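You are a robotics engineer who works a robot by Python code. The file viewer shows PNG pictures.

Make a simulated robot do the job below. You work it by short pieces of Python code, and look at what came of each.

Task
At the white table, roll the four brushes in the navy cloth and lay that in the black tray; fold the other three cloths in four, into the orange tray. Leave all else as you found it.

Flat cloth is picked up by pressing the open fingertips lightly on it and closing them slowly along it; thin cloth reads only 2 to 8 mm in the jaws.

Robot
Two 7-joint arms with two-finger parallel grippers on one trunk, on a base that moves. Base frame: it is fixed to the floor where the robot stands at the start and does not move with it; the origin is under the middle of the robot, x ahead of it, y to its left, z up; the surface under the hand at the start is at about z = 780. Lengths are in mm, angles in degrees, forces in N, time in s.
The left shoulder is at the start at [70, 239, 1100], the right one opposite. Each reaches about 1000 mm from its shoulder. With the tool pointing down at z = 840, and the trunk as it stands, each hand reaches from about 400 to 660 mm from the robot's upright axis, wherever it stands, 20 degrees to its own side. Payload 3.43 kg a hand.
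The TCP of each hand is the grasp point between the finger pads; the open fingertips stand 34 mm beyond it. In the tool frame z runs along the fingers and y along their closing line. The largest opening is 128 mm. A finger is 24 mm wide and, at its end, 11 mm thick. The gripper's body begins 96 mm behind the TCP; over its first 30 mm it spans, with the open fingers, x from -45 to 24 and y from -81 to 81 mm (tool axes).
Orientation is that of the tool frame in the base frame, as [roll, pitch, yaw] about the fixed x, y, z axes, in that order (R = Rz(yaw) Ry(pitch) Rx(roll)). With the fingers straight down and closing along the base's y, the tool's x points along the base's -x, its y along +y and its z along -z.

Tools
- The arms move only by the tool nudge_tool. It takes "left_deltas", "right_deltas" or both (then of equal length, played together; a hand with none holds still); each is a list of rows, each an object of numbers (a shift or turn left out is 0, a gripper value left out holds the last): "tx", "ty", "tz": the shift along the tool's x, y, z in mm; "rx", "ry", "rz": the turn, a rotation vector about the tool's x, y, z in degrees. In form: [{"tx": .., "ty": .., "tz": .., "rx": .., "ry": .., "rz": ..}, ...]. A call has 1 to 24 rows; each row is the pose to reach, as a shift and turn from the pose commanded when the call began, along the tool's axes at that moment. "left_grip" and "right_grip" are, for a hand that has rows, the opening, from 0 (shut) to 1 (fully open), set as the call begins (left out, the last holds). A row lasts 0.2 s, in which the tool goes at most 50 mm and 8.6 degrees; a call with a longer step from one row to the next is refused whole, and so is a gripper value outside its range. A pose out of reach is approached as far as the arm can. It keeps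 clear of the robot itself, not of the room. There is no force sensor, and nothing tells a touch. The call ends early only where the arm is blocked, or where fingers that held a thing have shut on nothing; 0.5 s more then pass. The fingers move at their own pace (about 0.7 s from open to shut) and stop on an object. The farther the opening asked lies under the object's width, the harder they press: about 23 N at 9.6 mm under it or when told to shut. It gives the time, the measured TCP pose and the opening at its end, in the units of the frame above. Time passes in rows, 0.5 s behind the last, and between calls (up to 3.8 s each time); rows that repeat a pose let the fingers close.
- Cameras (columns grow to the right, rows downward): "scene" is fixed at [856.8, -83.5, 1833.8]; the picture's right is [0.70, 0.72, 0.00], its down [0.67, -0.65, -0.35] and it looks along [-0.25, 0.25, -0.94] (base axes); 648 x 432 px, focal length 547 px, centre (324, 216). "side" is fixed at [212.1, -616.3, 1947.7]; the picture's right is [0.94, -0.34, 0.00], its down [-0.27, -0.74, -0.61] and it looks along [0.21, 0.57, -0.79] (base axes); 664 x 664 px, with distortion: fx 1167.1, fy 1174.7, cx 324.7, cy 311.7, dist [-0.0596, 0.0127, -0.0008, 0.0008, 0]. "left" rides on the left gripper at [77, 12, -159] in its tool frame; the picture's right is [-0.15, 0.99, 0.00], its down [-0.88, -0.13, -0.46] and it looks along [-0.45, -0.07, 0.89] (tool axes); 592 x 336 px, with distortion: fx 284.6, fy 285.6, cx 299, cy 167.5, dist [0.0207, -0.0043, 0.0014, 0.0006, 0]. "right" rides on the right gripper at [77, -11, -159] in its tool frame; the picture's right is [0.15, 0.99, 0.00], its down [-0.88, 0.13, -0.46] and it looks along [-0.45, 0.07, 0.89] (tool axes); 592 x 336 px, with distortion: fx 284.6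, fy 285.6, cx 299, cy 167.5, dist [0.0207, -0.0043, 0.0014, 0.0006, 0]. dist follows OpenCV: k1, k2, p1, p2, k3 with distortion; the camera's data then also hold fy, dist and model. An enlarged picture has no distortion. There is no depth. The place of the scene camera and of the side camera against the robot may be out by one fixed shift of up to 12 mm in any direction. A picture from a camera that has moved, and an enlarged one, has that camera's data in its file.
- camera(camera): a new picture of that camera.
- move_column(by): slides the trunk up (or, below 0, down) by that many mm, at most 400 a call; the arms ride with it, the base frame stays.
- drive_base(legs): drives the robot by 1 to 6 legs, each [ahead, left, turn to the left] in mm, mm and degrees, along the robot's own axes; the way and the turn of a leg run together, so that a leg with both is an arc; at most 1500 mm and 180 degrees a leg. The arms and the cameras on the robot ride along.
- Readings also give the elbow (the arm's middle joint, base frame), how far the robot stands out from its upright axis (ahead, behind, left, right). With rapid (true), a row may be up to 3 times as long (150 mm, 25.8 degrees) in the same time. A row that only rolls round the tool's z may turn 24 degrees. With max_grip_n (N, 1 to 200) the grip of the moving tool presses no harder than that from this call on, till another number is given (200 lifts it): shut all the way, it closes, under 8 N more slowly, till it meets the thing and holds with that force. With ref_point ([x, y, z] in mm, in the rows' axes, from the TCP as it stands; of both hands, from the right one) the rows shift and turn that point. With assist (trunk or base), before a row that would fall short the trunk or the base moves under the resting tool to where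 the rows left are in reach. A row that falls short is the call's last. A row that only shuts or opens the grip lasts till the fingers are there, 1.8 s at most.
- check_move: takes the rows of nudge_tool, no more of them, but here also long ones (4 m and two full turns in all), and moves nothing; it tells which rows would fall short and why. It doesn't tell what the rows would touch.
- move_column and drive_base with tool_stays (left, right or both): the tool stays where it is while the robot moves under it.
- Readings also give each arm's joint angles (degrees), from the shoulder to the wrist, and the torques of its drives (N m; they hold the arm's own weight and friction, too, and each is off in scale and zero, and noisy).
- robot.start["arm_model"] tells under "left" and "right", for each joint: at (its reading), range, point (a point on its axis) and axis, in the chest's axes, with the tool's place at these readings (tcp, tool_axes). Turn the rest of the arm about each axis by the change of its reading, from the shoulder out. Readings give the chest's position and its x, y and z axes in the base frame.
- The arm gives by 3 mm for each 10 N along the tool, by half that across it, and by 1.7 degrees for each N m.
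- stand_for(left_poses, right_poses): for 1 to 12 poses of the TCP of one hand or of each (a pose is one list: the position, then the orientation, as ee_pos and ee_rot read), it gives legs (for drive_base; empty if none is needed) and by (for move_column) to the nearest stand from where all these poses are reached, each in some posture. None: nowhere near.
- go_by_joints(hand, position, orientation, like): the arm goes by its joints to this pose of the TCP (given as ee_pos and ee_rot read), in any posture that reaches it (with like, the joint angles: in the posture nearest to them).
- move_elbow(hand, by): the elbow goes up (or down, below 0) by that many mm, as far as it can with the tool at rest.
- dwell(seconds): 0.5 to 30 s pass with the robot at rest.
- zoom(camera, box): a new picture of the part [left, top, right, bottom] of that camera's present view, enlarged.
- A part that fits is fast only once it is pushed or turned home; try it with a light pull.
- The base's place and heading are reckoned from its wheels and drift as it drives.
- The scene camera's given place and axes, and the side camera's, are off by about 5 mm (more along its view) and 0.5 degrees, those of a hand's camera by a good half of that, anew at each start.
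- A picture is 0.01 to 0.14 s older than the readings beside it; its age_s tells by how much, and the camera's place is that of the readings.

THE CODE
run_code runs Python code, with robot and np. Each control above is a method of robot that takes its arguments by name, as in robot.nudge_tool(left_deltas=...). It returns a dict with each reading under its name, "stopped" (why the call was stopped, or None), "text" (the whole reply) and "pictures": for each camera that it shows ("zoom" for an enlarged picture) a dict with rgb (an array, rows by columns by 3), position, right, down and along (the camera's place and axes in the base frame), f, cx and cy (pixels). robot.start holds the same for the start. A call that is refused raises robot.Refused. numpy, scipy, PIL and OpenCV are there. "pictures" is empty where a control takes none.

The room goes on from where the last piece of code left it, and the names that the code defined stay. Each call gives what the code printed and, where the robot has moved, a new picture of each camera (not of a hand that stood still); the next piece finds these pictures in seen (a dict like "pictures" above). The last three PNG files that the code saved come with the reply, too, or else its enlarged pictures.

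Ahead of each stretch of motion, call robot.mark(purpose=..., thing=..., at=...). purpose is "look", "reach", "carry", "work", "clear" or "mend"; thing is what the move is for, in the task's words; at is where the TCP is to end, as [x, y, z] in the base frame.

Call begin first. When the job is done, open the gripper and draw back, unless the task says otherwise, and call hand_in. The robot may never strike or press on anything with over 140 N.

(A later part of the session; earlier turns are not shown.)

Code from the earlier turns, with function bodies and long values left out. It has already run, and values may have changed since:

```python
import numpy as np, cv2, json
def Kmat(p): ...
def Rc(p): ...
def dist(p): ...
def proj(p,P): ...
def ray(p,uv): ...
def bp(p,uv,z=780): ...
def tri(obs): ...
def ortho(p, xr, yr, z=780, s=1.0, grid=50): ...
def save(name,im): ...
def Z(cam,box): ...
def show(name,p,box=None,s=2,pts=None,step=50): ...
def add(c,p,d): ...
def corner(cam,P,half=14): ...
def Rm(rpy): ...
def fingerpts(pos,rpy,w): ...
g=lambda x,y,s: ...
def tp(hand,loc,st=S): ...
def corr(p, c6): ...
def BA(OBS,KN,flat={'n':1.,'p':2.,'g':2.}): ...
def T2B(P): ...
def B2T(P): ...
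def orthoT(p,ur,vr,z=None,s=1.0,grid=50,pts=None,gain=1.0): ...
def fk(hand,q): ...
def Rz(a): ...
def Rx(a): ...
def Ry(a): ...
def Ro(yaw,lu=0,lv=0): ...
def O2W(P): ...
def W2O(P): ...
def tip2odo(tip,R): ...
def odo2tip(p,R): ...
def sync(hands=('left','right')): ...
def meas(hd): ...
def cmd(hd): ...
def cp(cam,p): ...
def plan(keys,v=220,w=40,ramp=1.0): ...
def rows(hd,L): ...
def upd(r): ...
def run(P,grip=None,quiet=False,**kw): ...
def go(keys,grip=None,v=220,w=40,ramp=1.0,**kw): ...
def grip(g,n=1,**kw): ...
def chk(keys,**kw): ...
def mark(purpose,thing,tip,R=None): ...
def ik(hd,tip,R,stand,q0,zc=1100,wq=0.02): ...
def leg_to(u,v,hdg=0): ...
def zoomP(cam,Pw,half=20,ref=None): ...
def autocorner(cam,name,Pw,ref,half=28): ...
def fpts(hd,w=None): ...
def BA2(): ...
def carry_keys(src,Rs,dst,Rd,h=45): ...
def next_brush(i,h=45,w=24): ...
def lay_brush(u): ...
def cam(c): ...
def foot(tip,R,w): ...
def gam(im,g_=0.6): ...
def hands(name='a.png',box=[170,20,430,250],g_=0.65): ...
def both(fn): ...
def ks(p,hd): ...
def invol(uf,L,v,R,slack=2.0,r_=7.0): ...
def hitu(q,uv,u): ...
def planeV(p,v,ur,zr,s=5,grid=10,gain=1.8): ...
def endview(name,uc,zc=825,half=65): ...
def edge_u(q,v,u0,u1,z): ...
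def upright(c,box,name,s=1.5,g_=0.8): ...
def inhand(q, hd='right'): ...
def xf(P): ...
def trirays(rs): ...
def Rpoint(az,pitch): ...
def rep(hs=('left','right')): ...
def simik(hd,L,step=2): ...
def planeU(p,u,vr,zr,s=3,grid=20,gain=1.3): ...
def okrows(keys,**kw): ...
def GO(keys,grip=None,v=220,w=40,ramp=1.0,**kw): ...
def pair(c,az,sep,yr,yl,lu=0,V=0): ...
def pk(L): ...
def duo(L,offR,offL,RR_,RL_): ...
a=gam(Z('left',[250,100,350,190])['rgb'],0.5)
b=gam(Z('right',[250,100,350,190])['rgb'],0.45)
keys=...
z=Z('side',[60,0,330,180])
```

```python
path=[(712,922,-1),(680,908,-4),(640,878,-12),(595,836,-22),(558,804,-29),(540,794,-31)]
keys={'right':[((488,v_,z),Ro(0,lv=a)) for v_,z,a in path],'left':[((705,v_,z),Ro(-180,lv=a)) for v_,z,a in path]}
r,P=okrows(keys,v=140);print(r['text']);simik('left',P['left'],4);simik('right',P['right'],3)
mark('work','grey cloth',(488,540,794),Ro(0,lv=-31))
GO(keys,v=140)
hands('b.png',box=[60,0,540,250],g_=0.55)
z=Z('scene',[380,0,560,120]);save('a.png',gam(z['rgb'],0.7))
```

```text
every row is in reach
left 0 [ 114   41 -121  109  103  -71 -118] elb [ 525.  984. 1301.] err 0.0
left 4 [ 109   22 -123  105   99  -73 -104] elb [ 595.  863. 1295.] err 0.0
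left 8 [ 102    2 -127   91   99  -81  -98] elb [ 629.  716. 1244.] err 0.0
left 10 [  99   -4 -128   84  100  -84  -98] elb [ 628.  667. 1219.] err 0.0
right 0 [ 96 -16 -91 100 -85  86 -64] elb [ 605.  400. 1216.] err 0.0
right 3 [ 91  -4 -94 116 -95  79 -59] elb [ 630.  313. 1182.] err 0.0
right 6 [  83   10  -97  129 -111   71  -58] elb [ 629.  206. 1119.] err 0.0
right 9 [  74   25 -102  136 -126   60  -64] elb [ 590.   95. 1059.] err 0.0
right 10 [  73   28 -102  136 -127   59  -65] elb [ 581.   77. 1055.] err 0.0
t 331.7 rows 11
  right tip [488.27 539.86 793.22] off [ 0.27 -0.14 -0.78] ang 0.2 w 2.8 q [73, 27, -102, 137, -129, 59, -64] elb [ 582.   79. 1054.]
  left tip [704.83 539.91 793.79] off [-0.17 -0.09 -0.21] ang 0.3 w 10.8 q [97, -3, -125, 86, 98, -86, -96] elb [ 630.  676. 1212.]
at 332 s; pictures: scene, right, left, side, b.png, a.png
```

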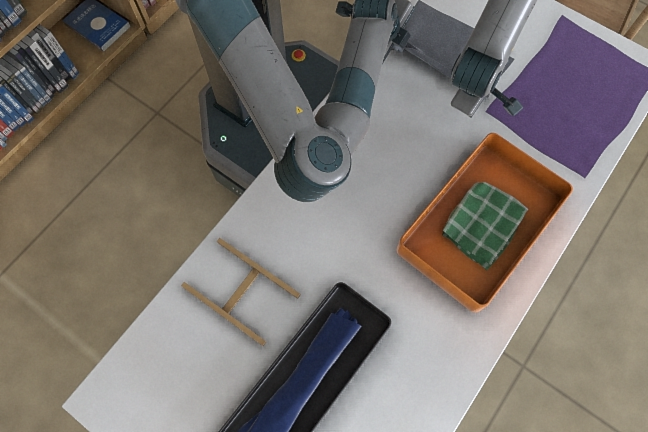

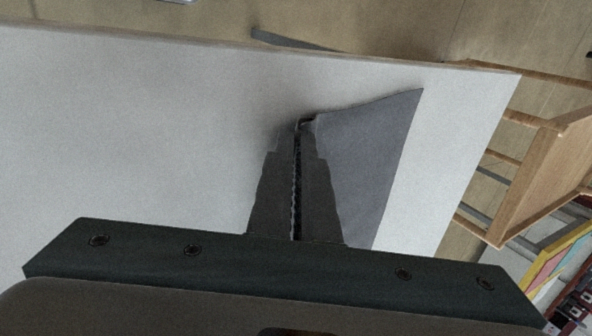

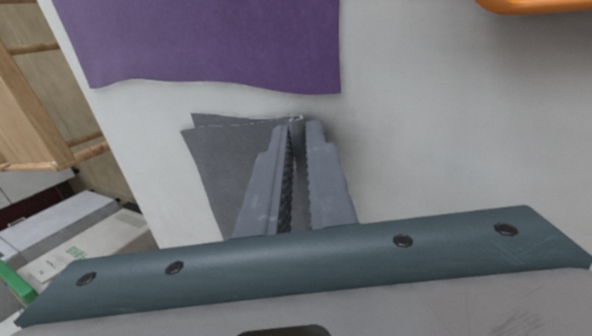

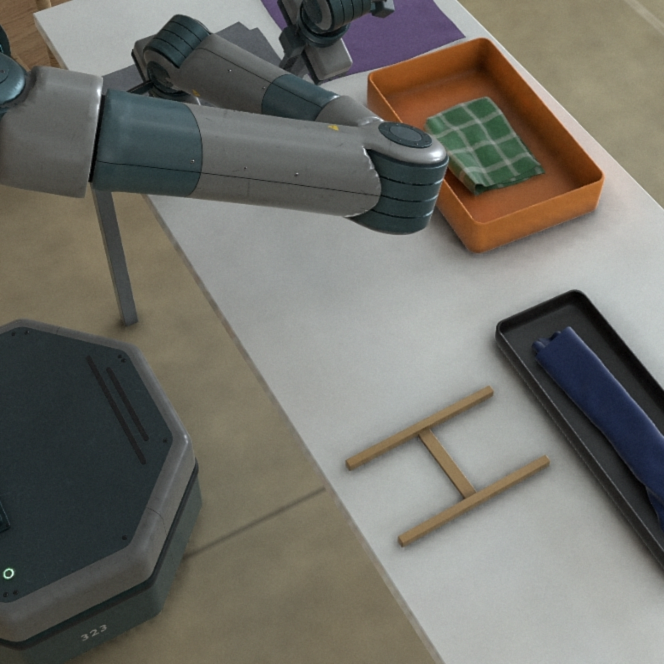

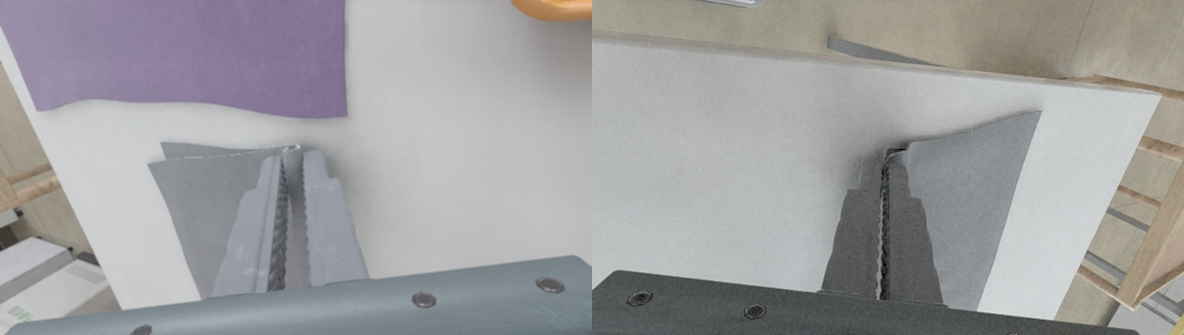

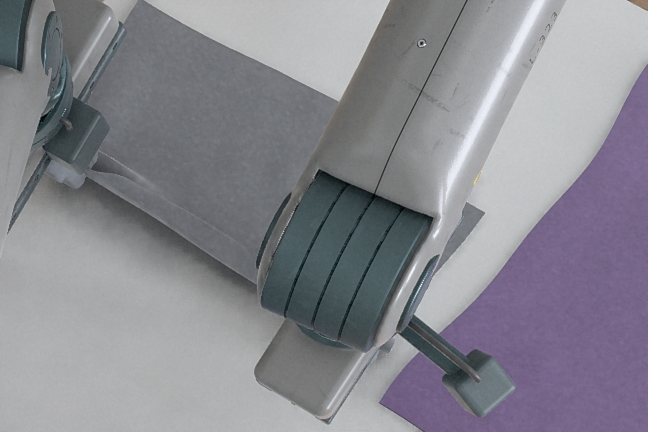

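```python
mark('clear','grey cloth',(488,514,836),Ro(0,lv=-24))
grip(dict(right=24,left=24),quiet=True)
GO({'right':[((488,524,808),Ro(0,lv=-30),70),((489,514,836),Ro(0,lv=-24))],'left':[((705,524,808),Ro(-180,lv=-30),70),((705,514,836),Ro(-180,lv=-24))]},v=140,quiet=True)
RR=Ro(-90,lv=-7);RLf=Ro(-90,lv=9)
keys={'right':[((497,500,850),Ro(-22,lv=-18)),((540,495,848),Ro(-60,lv=-11)),((596,530,814),RR)],
      'left':[((703,590,858),Ro(-160,lv=-9)),((655,675,852),Ro(-120,lv=5)),((596,660,814),RLf)]}
r,P=okrows(keys,v=200,w=41);print(r['text']);simik('left',P['left'],5);simik('right',P['right'],5)
mark('reach','grey cloth',(596,530,814),RR)
GO(keys,v=200,w=41,grip=60)
l=cp('left',Z('left',[80,20,520,270]));rr=cp('right',Z('right',[70,0,530,261]))
save('a.png',np.hstack([orthoT(l,(440,750),(590,710),s=3.3,gain=1.6,z=783,grid=20,pts=foot((596,660,783),RLf,60)),orthoT(rr,(440,750),(490,650),s=3.3,gain=1.5,z=783,grid=20,pts=foot((596,530,783),RR,60))]))
```

```text
every row is in reach
left 0 [ 101    4 -119   91   99  -83  -95] elb [ 629.  723. 1247.] err 0.0
left 5 [ 105   32 -118  111   95  -68  -67] elb [ 575.  926. 1258.] err 0.0
left 10 [ 103   45 -120  124   88  -60  -25] elb [ 525. 1004. 1234.] err 0.0
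left 12 [ 100   45 -120  128   82  -58   -7] elb [ 527. 1004. 1216.] err 0.0
right 0 [  83   26 -101  139 -115   66  -59] elb [ 602.   88. 1119.] err 0.0
right 5 [  84   23  -96  135 -106   74  -27] elb [ 610.  107. 1130.] err 0.0
right 10 [  83   19  -95  122 -102   79    2] elb [ 617.  135. 1119.] err 0.0
right 12 [  81   16  -95  115 -102   80   10] elb [ 621.  161. 1106.] err 0.0
t 337.7 rows 13
  right tip [596.44 530.46 813.26] off [ 0.44  0.46 -0.74] ang 0.2 w 59.8 q [80, 16, -94, 116, -103, 81, 10] elb [ 621.  159. 1102.]
  left tip [596.68 661.22 813.8 ] off [ 0.68  1.22 -0.2 ] ang 0.2 w 59.8 q [102, 44, -122, 129, 82, -57, -6] elb [ 529. 1003. 1224.]
at 338 s; pictures: scene, right, left, side, a.png
```

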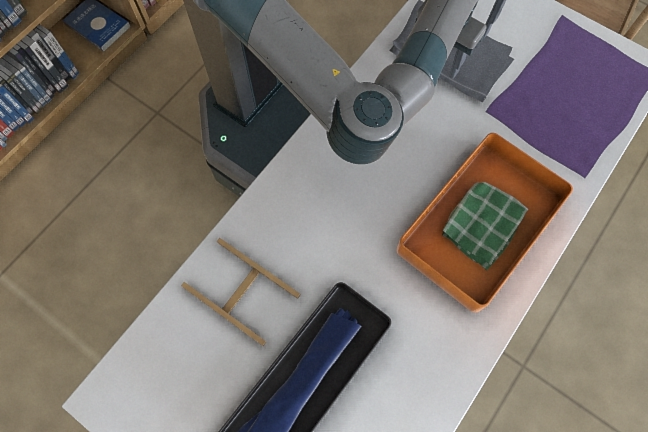

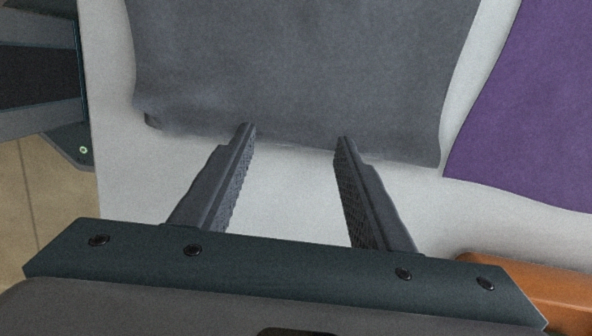

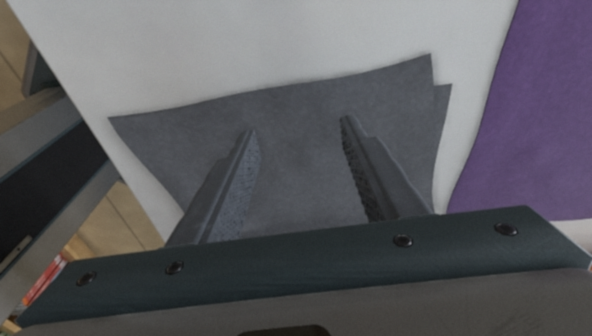

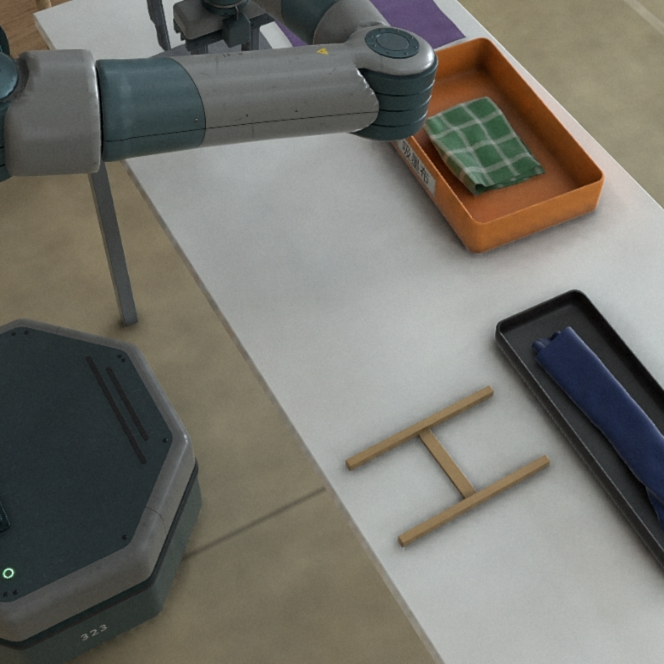

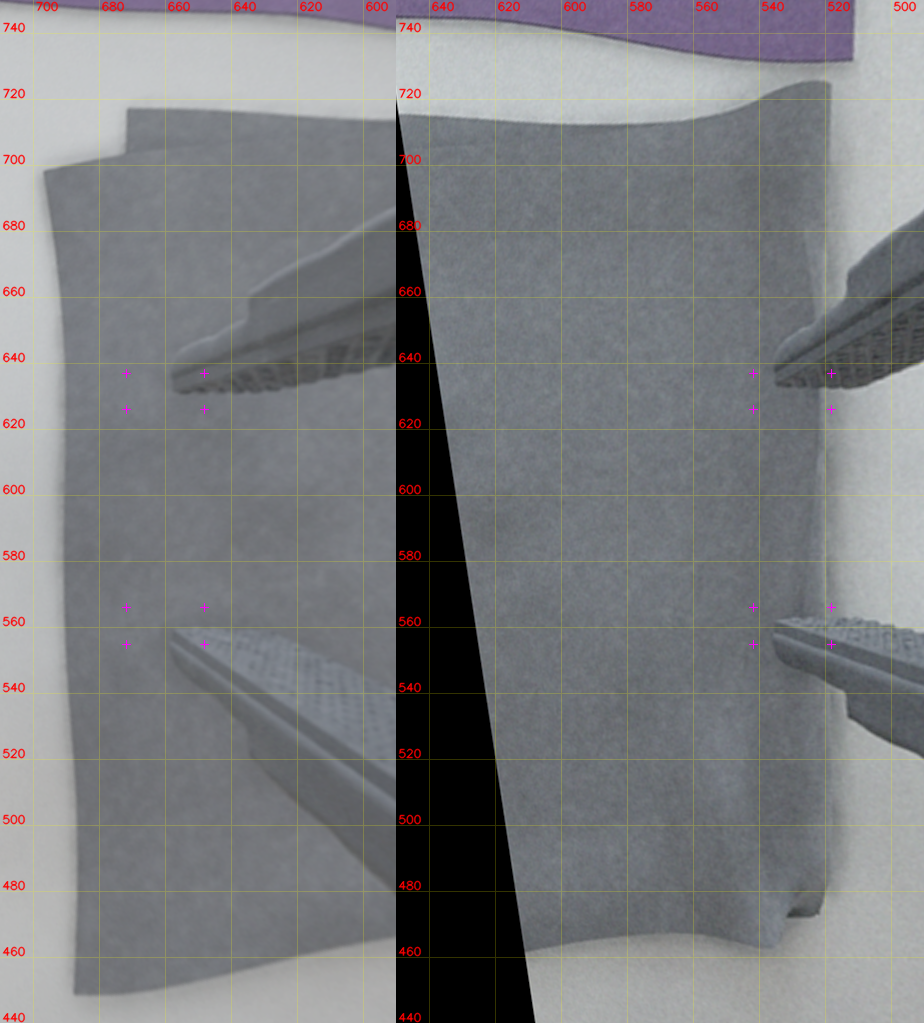

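```python
RR=Rz(4)@Ro(-90,lv=-8);RLf=Rz(4)@Ro(-90,lv=12)
mark('reach','grey cloth',(592,541,782),RR)
GO({'right':[((592,540,797),RR,80),((592,541,781.3),RR,40)],'left':[((584.5,651,797),RLf,80),((584,650,781.9),RLf,40)]},v=100)
grip({'right':0,'left':0},max_grip_n=22)
a=gam(Z('left',[230,85,370,195])['rgb'],0.5);b=gam(Z('right',[230,85,370,195])['rgb'],0.45)
save('a.png',cv2.resize(np.hstack([a,b]),None,fx=1.4,fy=1.4,interpolation=cv2.INTER_CUBIC))
```

```text
t 339.0 rows 5
  right tip [592.36 540.81 783.62] off [ 0.36 -0.19  2.32] ang 0.4 w 59.7 q [78, 15, -96, 114, -106, 79, 6] elb [ 618.  167. 1082.]
  left tip [584.47 650.58 784.73] off [0.47 0.58 2.83] ang 0.2 w 59.8 q [97, 45, -122, 130, 75, -54, 1] elb [ 528. 1007. 1195.]
t 344.4 rows 1
  right tip [592.03 541.86 783.75] off [0.03 0.86 2.45] ang 0.4 w 8.4 q [78, 15, -96, 114, -106, 78, 6] elb [ 618.  167. 1081.]
  left tip [585.05 650.21 784.78] off [1.05 0.21 2.88] ang 0.6 w 4.3 q [96, 45, -122, 130, 74, -54, 1] elb [ 527. 1008. 1194.]
at 344 s; pictures: scene, right, left, side, a.png
```

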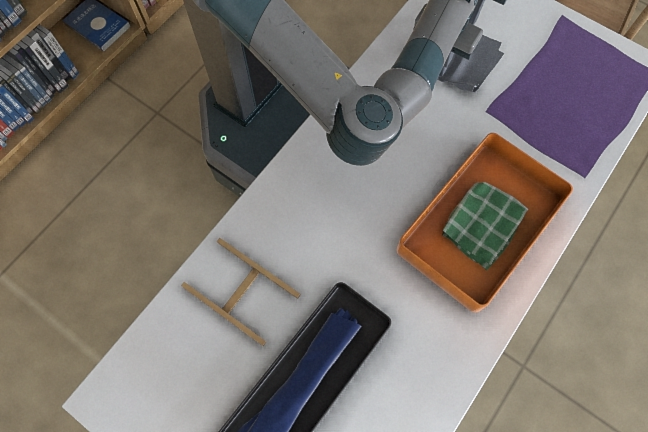

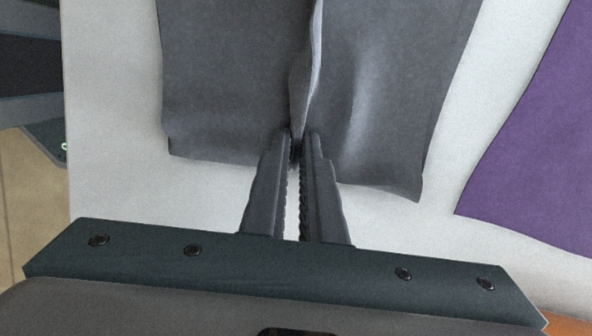

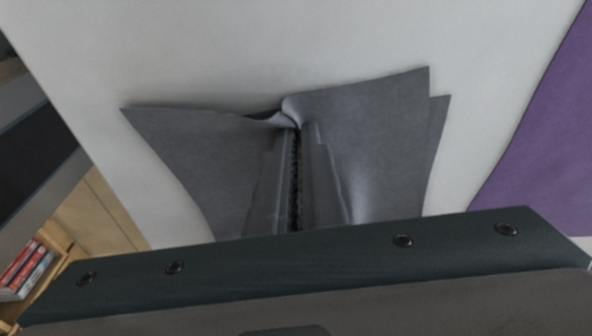

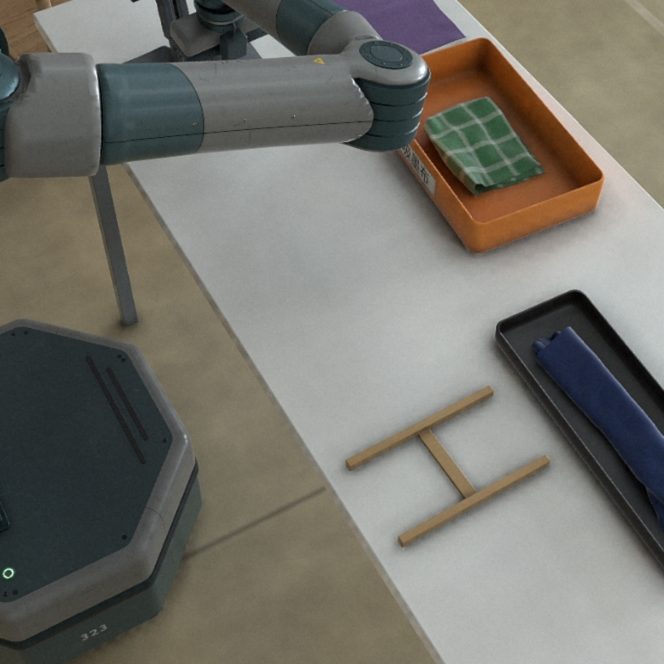

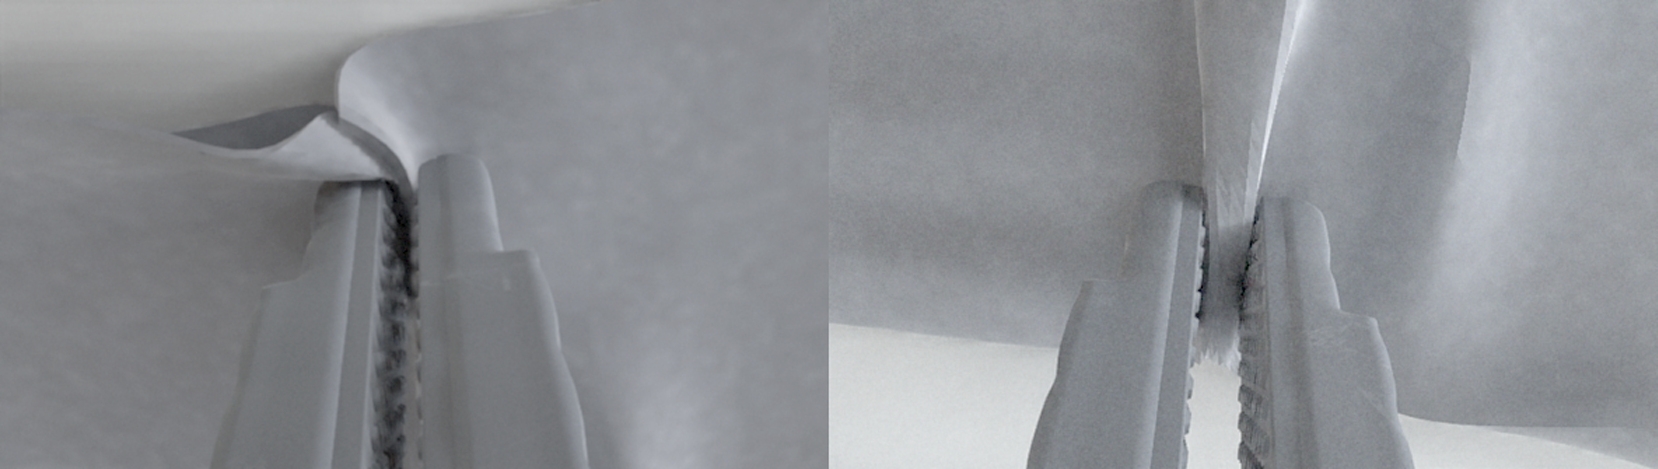

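```python
mark('carry','grey cloth',(592,539,845),RR)
GO({'right':[((592,539,845),RR)],'left':[((584,651,846),RLf)]},v=80)
a=gam(Z('left',[170,40,430,220])['rgb'],0.5);b=gam(Z('right',[170,0,430,200])['rgb'],0.45)
save('a.png',cv2.resize(np.hstack([a,b]),None,fx=1.4,fy=1.4,interpolation=cv2.INTER_CUBIC))
```

```text
t 346.2 rows 6
  right tip [592.84 539.41 845.24] off [0.84 0.41 0.24] ang 0.2 w 3.5 q [83, 15, -92, 116, -99, 81, 7] elb [ 624.  164. 1123.]
  left tip [584.57 651.11 845.34] off [ 0.57  0.11 -0.66] ang 0.1 w 3.6 q [104, 46, -120, 133, 84, -57, -1] elb [ 515. 1014. 1236.]
at 346 s; pictures: scene, right, left, side, a.png
```

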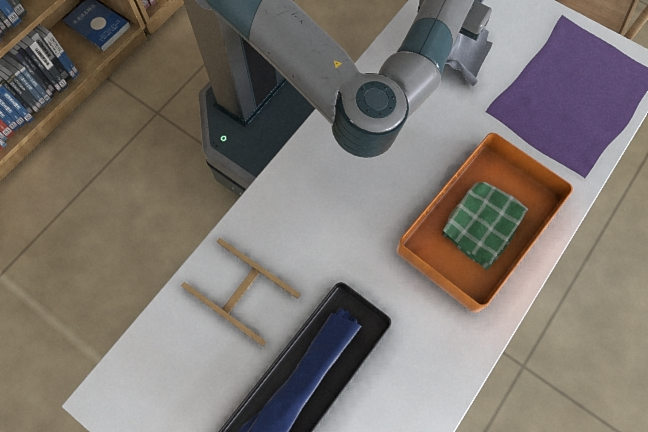

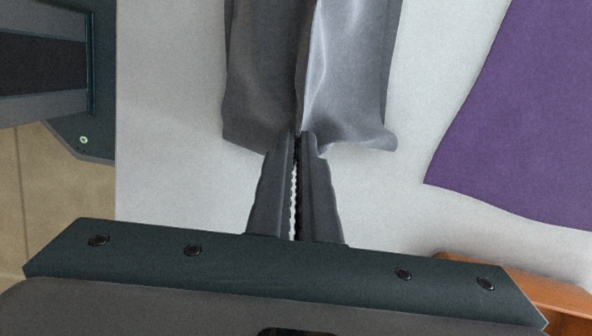

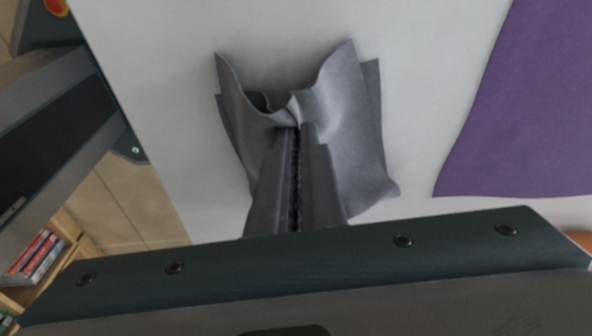

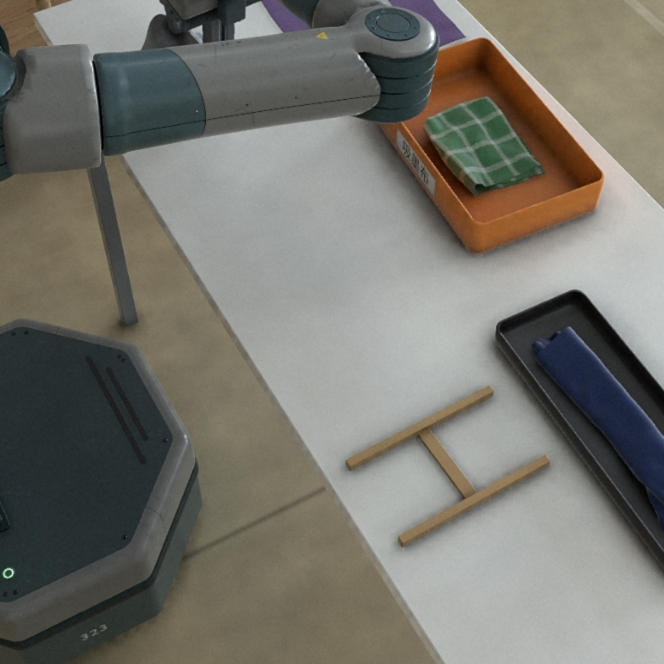

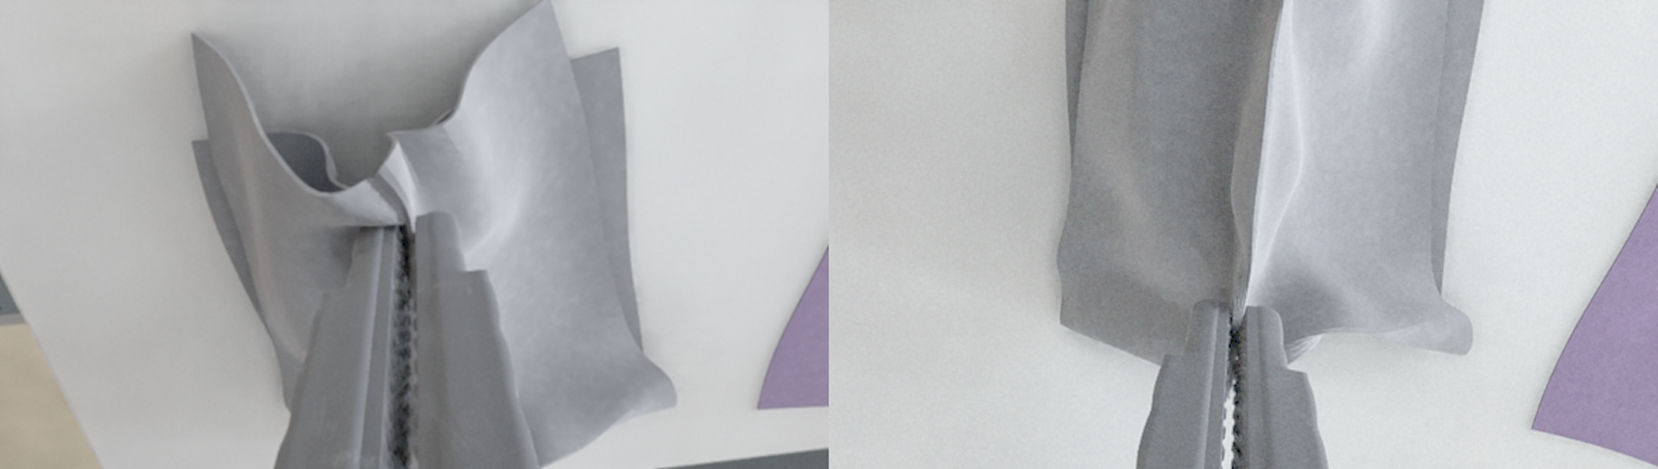

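```python
Gy=((0,-56,0),(0,56,0.5),Ro(-90,lv=-8),Ro(-90,lv=12))
keys=duo([((605,580,930),-2,3),((720,450,972),-10,0),((880,305,972),-22,-3),((1003,256,965),-32,-4)],*Gy)
r,P=okrows(keys,v=190);print(r['text']);simik('left',P['left'],4);simik('right',P['right'],4)
mark('carry','grey cloth',keys['right'][-1][0],keys['right'][-1][1])
GO(keys,v=190)
z=Z('scene',[490,190,630,330]);save('a.png',gam(z['rgb'],0.7))
hands('b.png',box=[130,0,470,230],g_=0.55)
z=Z('side',[480,0,664,200]);save('c.png',gam(z['rgb'],0.7))
```

```text
every row is in reach
left 0 [ 106   46 -119  132   87  -58   -3] elb [ 513. 1016. 1246.] err 0.0
left 4 [ 113   37 -112  123   98  -62   -6] elb [ 541.  959. 1307.] err 0.0
left 8 [ 111   21 -109  104   96  -61  -10] elb [ 594.  849. 1310.] err 0.0
left 12 [ 106    6 -108   80   94  -59  -20] elb [ 621.  737. 1284.] err 0.0
left 16 [  98  -10 -107   42   93  -54  -42] elb [ 619.  619. 1221.] err 0.0
left 17 [  96  -13 -106   34   94  -54  -47] elb [ 614.  597. 1208.] err 0.0
right 0 [ 84  15 -91 116 -97  82   7] elb [ 625.  164. 1134.] err 0.0
right 4 [ 93  24 -85 116 -91  86   0] elb [ 609.   99. 1197.] err 0.0
right 8 [ 93  37 -85 111 -95  85 -16] elb [ 568.   17. 1198.] err 0.0
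right 12 [  92   43  -85   98 -100   78  -33] elb [ 539.  -24. 1189.] err 0.0
right 16 [  89   40  -85   77 -106   66  -48] elb [ 557.   -1. 1173.] err 0.0
right 17 [  89   38  -85   74 -107   64  -50] elb [ 562.    6. 1170.] err 0.0
t 352.1 rows 18
  right tip [999.19 200.59 965.71] off [0.1  0.46 0.71] ang 0.3 w 3.5 q [89, 39, -84, 75, -107, 65, -49] elb [ 560.    2. 1171.]
  left tip [1006.75  311.88  965.1 ] off [ 0.1   0.   -0.32] ang 0.1 w 3.5 q [96, -11, -105, 39, 91, -54, -44] elb [ 617.  610. 1213.]
at 352 s; pictures: scene, right, left, side, a.png, b.png, c.png
```

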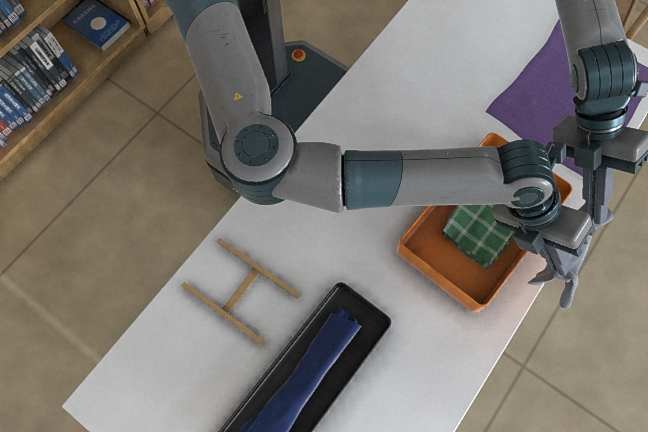

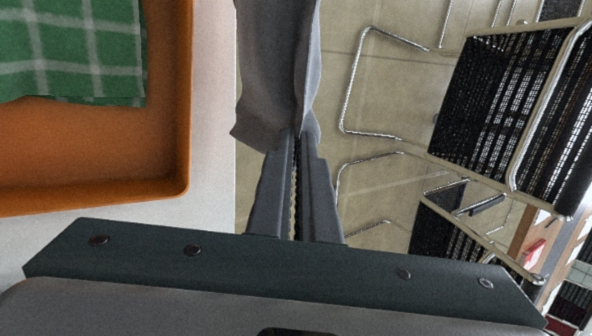

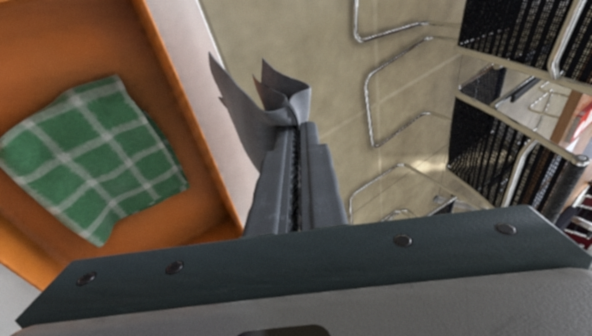

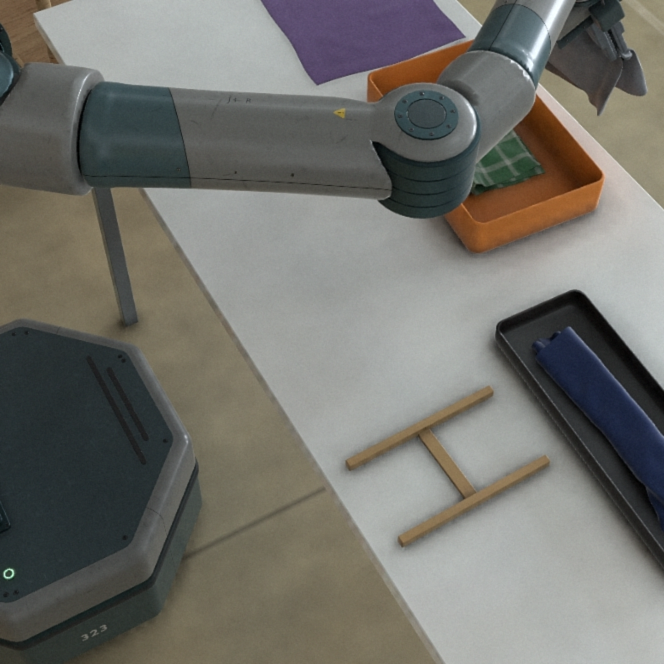

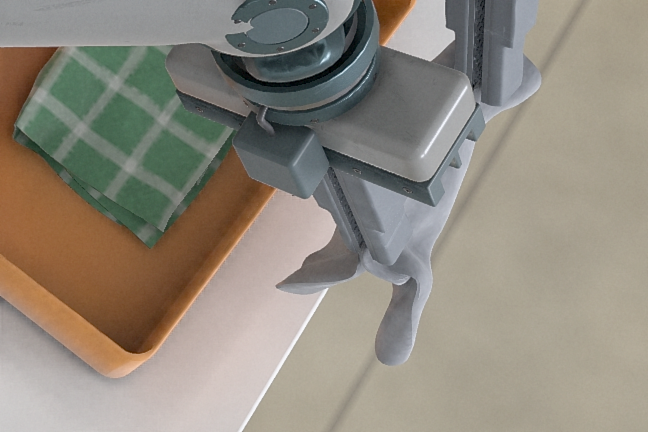

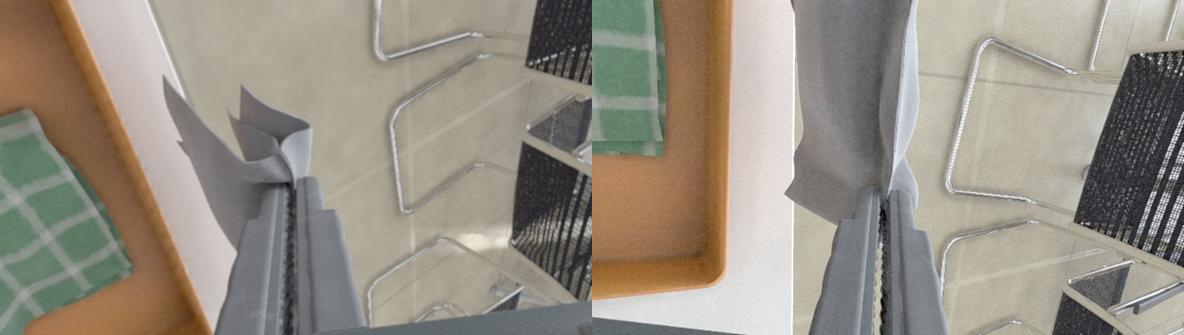

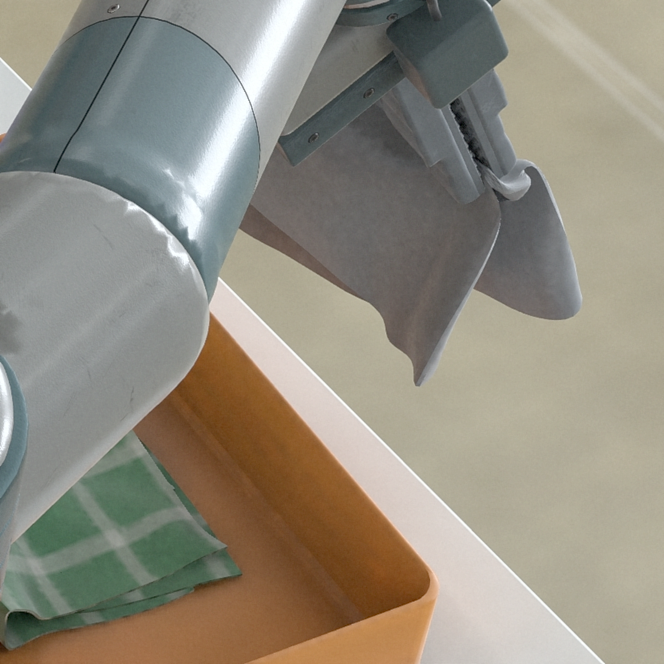

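```python
zd=cp('side',Z('side',[480,0,664,200]));zr=cp('right',Z('right',[130,0,470,230]));zl=cp('left',Z('left',[130,0,470,230]));zs=cp('scene',Z('scene',[490,190,630,330]))
X,e=tri([(zd,(419,385)),(zr,(193,193)),(zs,(276,287))]);print(B2T(X),e)
# left-hand near corners: intersect rays with spheres about the pinch
tipL=cmd('left')[0]
for nm,uv,Ls in [('outer',(164,74),(108,118)),('inner',(177,141),(96,108))]:
    o=B2T(zl['position']);d=B2T(ray(zl,uv)[0])
    for L in Ls:
        b=d@(o-tipL);c=(o-tipL)@(o-tipL)-L*L;t=-b+np.sqrt(b*b-c);print(nm,L,o+t*d)
```

```text
[983.71 185.54 870.02] [0.5707618014896119, 0.6835665526980729, 0.5155654505852777]
outer 108 [994.21 363.55 871.4 ]
outer 118 [997.51 359.93 858.04]
inner 96 [985.46 325.93 872.85]
inner 108 [988.34 320.17 859.31]
at 352 s; pictures: 677_zoom.png, 678_zoom.png, 679_zoom.png
```

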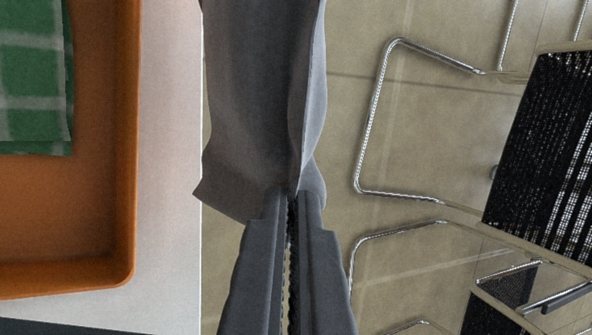

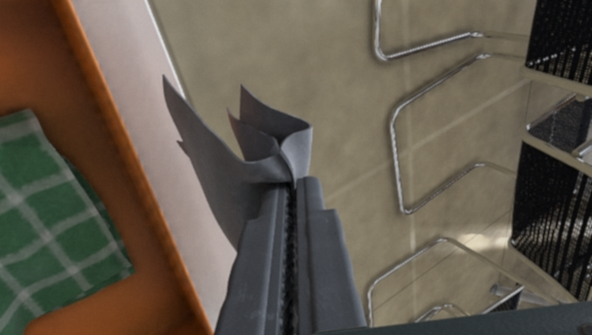

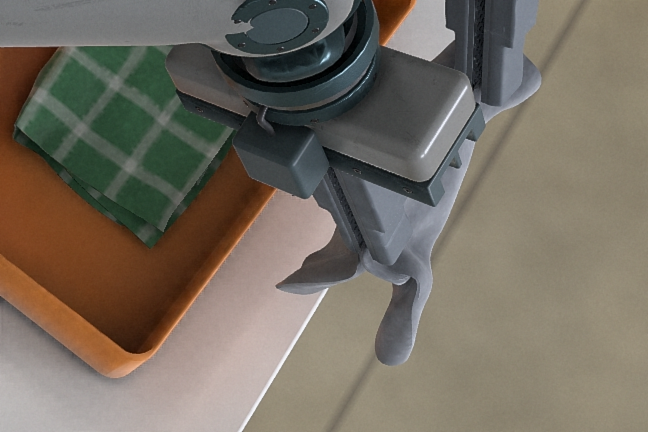

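```python
keys=duo([((1000,255,916),-33,-4),((950,257,886),-33,-4),((905,260,856),-32,-4),((868,262,833),-30,-4),((841,263,820),-29,-4,70)],*Gy)
r,P=okrows(keys,v=110);print(r['text']);simik('left',P['left'],4);simik('right',P['right'],4)
mark('carry','grey cloth',keys['right'][-1][0],keys['right'][-1][1])
GO(keys,v=110)
z=Z('scene',[420,140,580,290]);save('a.png',gam(z['rgb'],0.7))
hands('b.png',box=[130,0,500,230])
z=Z('side',[400,40,620,240]);save('c.png',gam(z['rgb'],0.7))
```

```text
every row is in reach
left 0 [  95  -12 -105   37   91  -53  -45] elb [ 618.  603. 1203.] err 0.0
left 4 [  94   -7 -111   54   81  -47  -27] elb [ 628.  640. 1193.] err 0.0
left 8 [  94   -3 -115   72   71  -47   -8] elb [ 633.  670. 1195.] err 0.0
left 12 [  94   -2 -116   81   66  -49    1] elb [ 634.  680. 1190.] err 0.0
right 0 [  87   38  -84   74 -108   64  -49] elb [ 562.    2. 1162.] err 0.0
right 4 [  82   43  -86   85 -115   60  -41] elb [ 539.  -26. 1131.] err 0.0
right 8 [  78   49  -88   99 -122   60  -31] elb [ 507.  -58. 1112.] err 0.0
right 12 [  75   52  -89  106 -124   62  -26] elb [ 487.  -75. 1103.] err 0.0
t 355.3 rows 13
  right tip [837.08 207.82 820.13] off [-0.01  0.68  0.13] ang 0.5 w 3.5 q [75, 53, -88, 107, -124, 62, -26] elb [ 482.  -76. 1104.]
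  left tip [844.18 319.99 820.02] off [-0.48  1.11 -0.41] ang 0.3 w 3.6 q [96, -2, -119, 82, 67, -47, 3] elb [ 632.  678. 1205.]
at 355 s; pictures: scene, right, left, side, a.png, b.png, c.png
```

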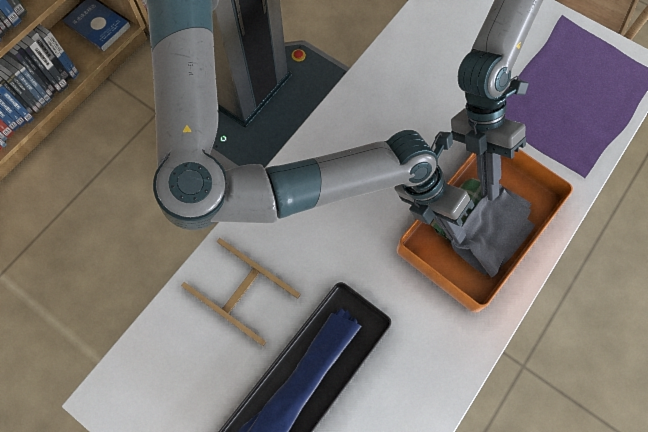

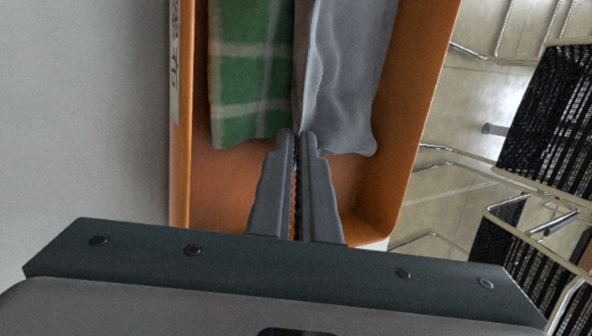

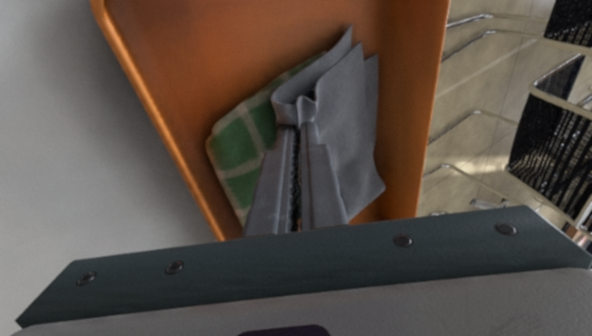

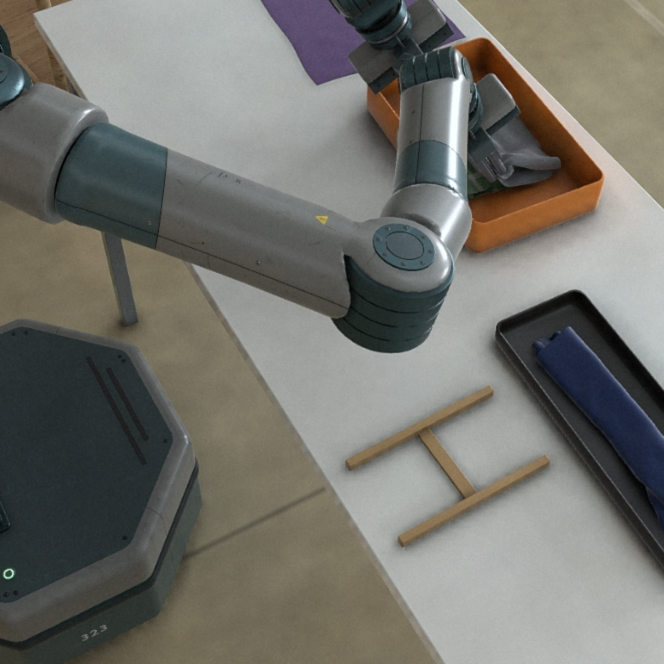

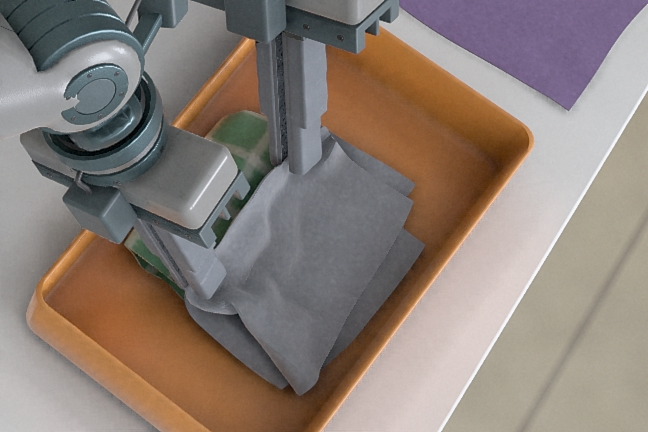

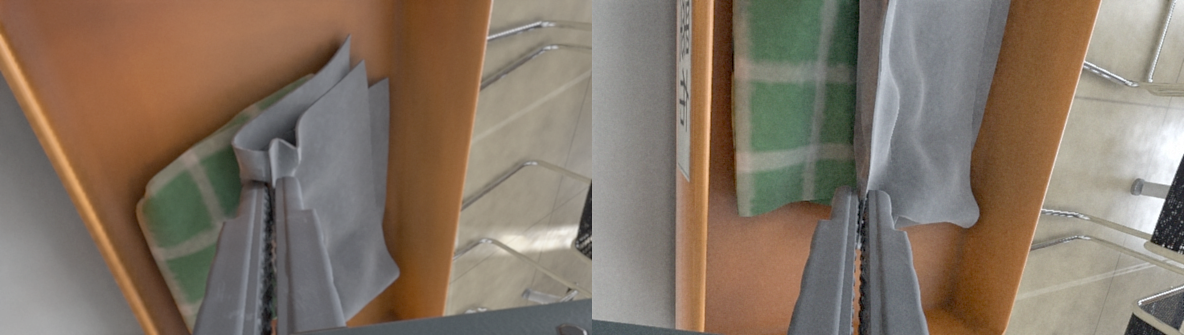

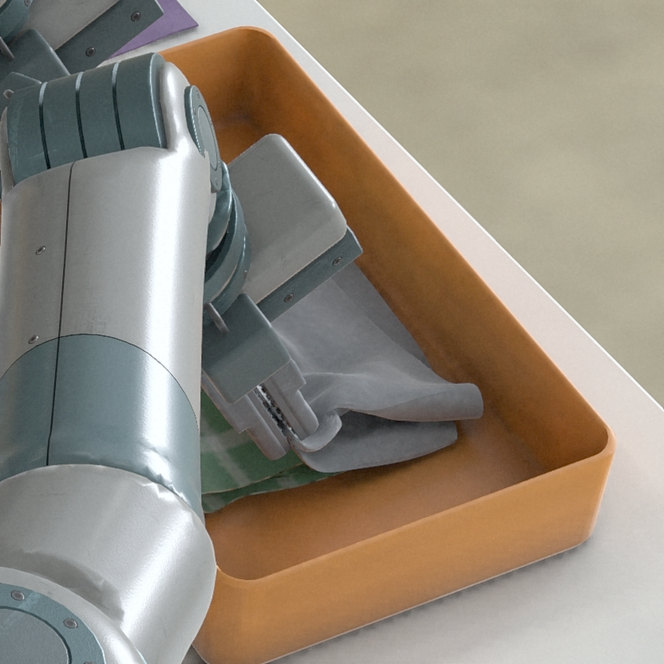

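```python
pR,RRt=cmd('right');pL,RLt=cmd('left')
mark('clear','grey cloth',(790,205,892),RRt)
grip(dict(right=24,left=24),quiet=True)
keys={'right':[((818,207,832),RRt,70),((801,206,850),RRt,90),((788,205,892),RRt)],'left':[((826,322,833),RLt,70),((809,326,851),RLt,90),((795,338,894),RLt)]}
GO(keys,v=140)
z=Z('scene',[420,140,580,290]);save('a.png',gam(z['rgb'],0.7))
hands('b.png',box=[200,0,560,260])
z=Z('side',[400,40,620,240]);save('c.png',gam(z['rgb'],0.7))
```

```text
t 358.7 rows 6
  right tip [788.15 205.14 892.25] off [0.15 0.14 0.25] ang 0.2 w 24.5 q [81, 58, -86, 119, -120, 70, -23] elb [ 459. -100. 1139.]
  left tip [795.54 338.34 892.92] off [ 0.54  0.34 -1.08] ang 0.2 w 23.6 q [104, 2, -116, 96, 68, -53, 10] elb [ 625.  709. 1268.]
at 359 s; pictures: scene, right, left, side, a.png, b.png, c.png
```

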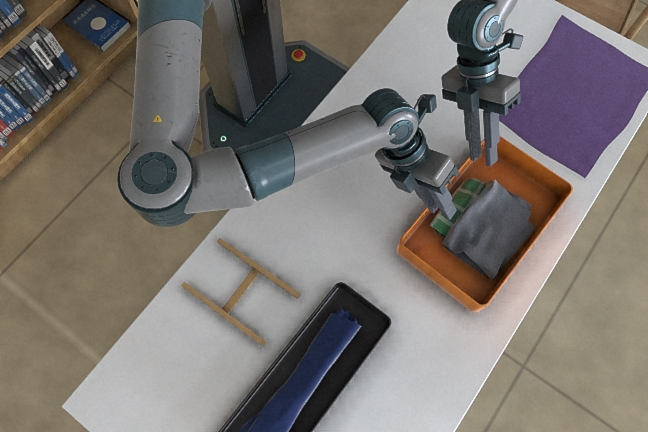

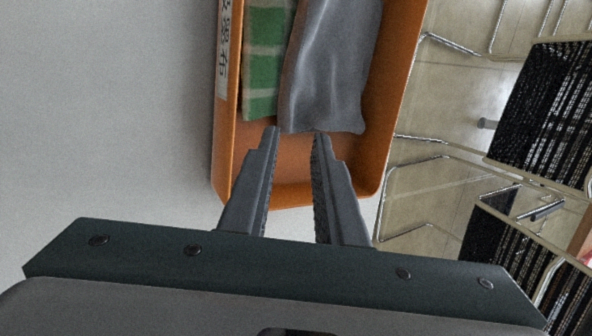

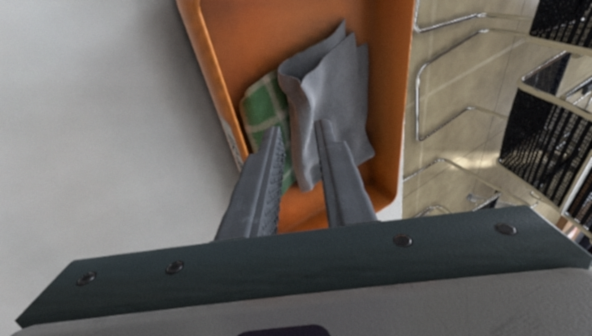

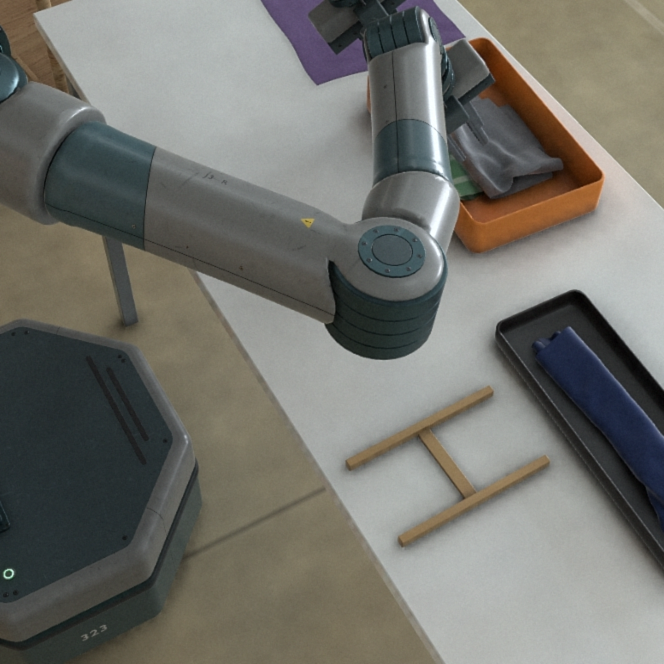

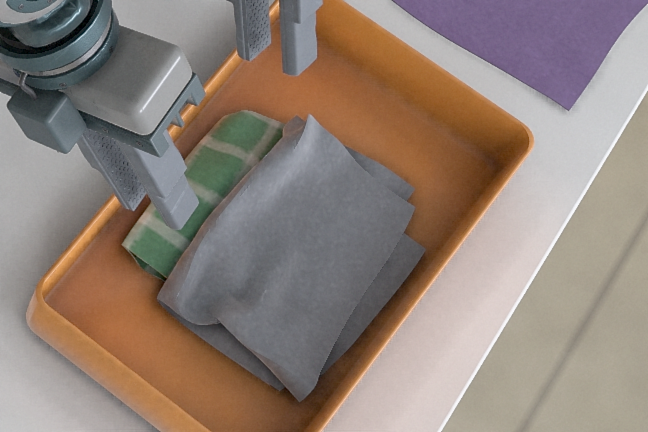

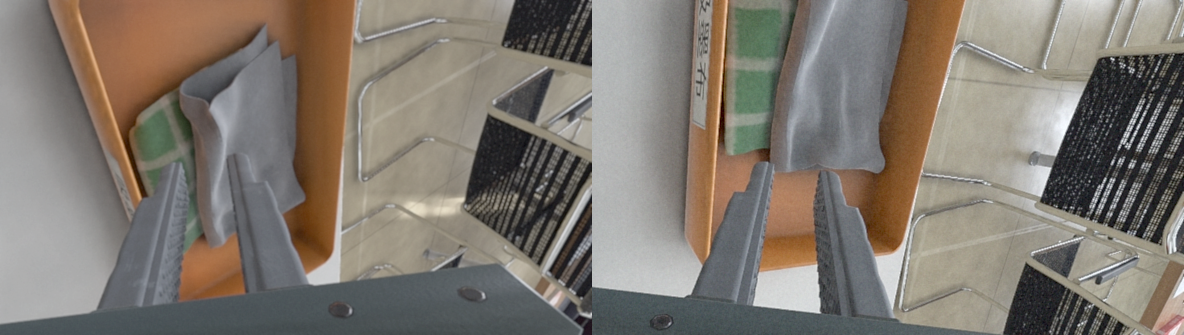

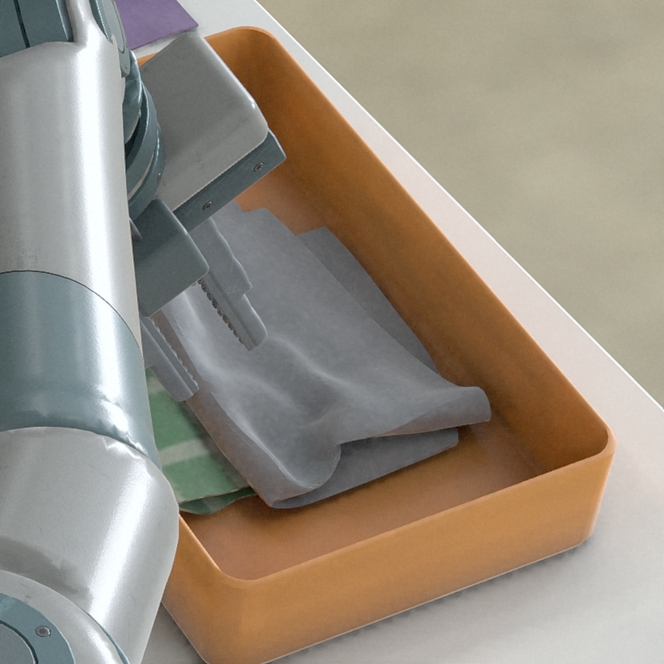

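```python
zs=cp('scene',Z('scene',[420,160,555,295]));zd=cp('side',Z('side',[440,85,580,225]));zl=cp('left',Z('left',[230,0,400,200]));zr=cp('right',Z('right',[225,0,400,150]))
save('a.png',np.hstack([orthoT(zs,(760,970),(160,380),z=798,s=3.3,gain=1.3,grid=20),orthoT(zd,(760,970),(160,380),z=798,s=3.3,gain=1.4,grid=20)]))
save('b.png',np.hstack([gam(zl['rgb'],0.55),gam(zr['rgb'],0.55)]))
save('c.png',gam(zs['rgb'],0.7))
```

```text
at 359 s; pictures: a.png, b.png, c.png
```

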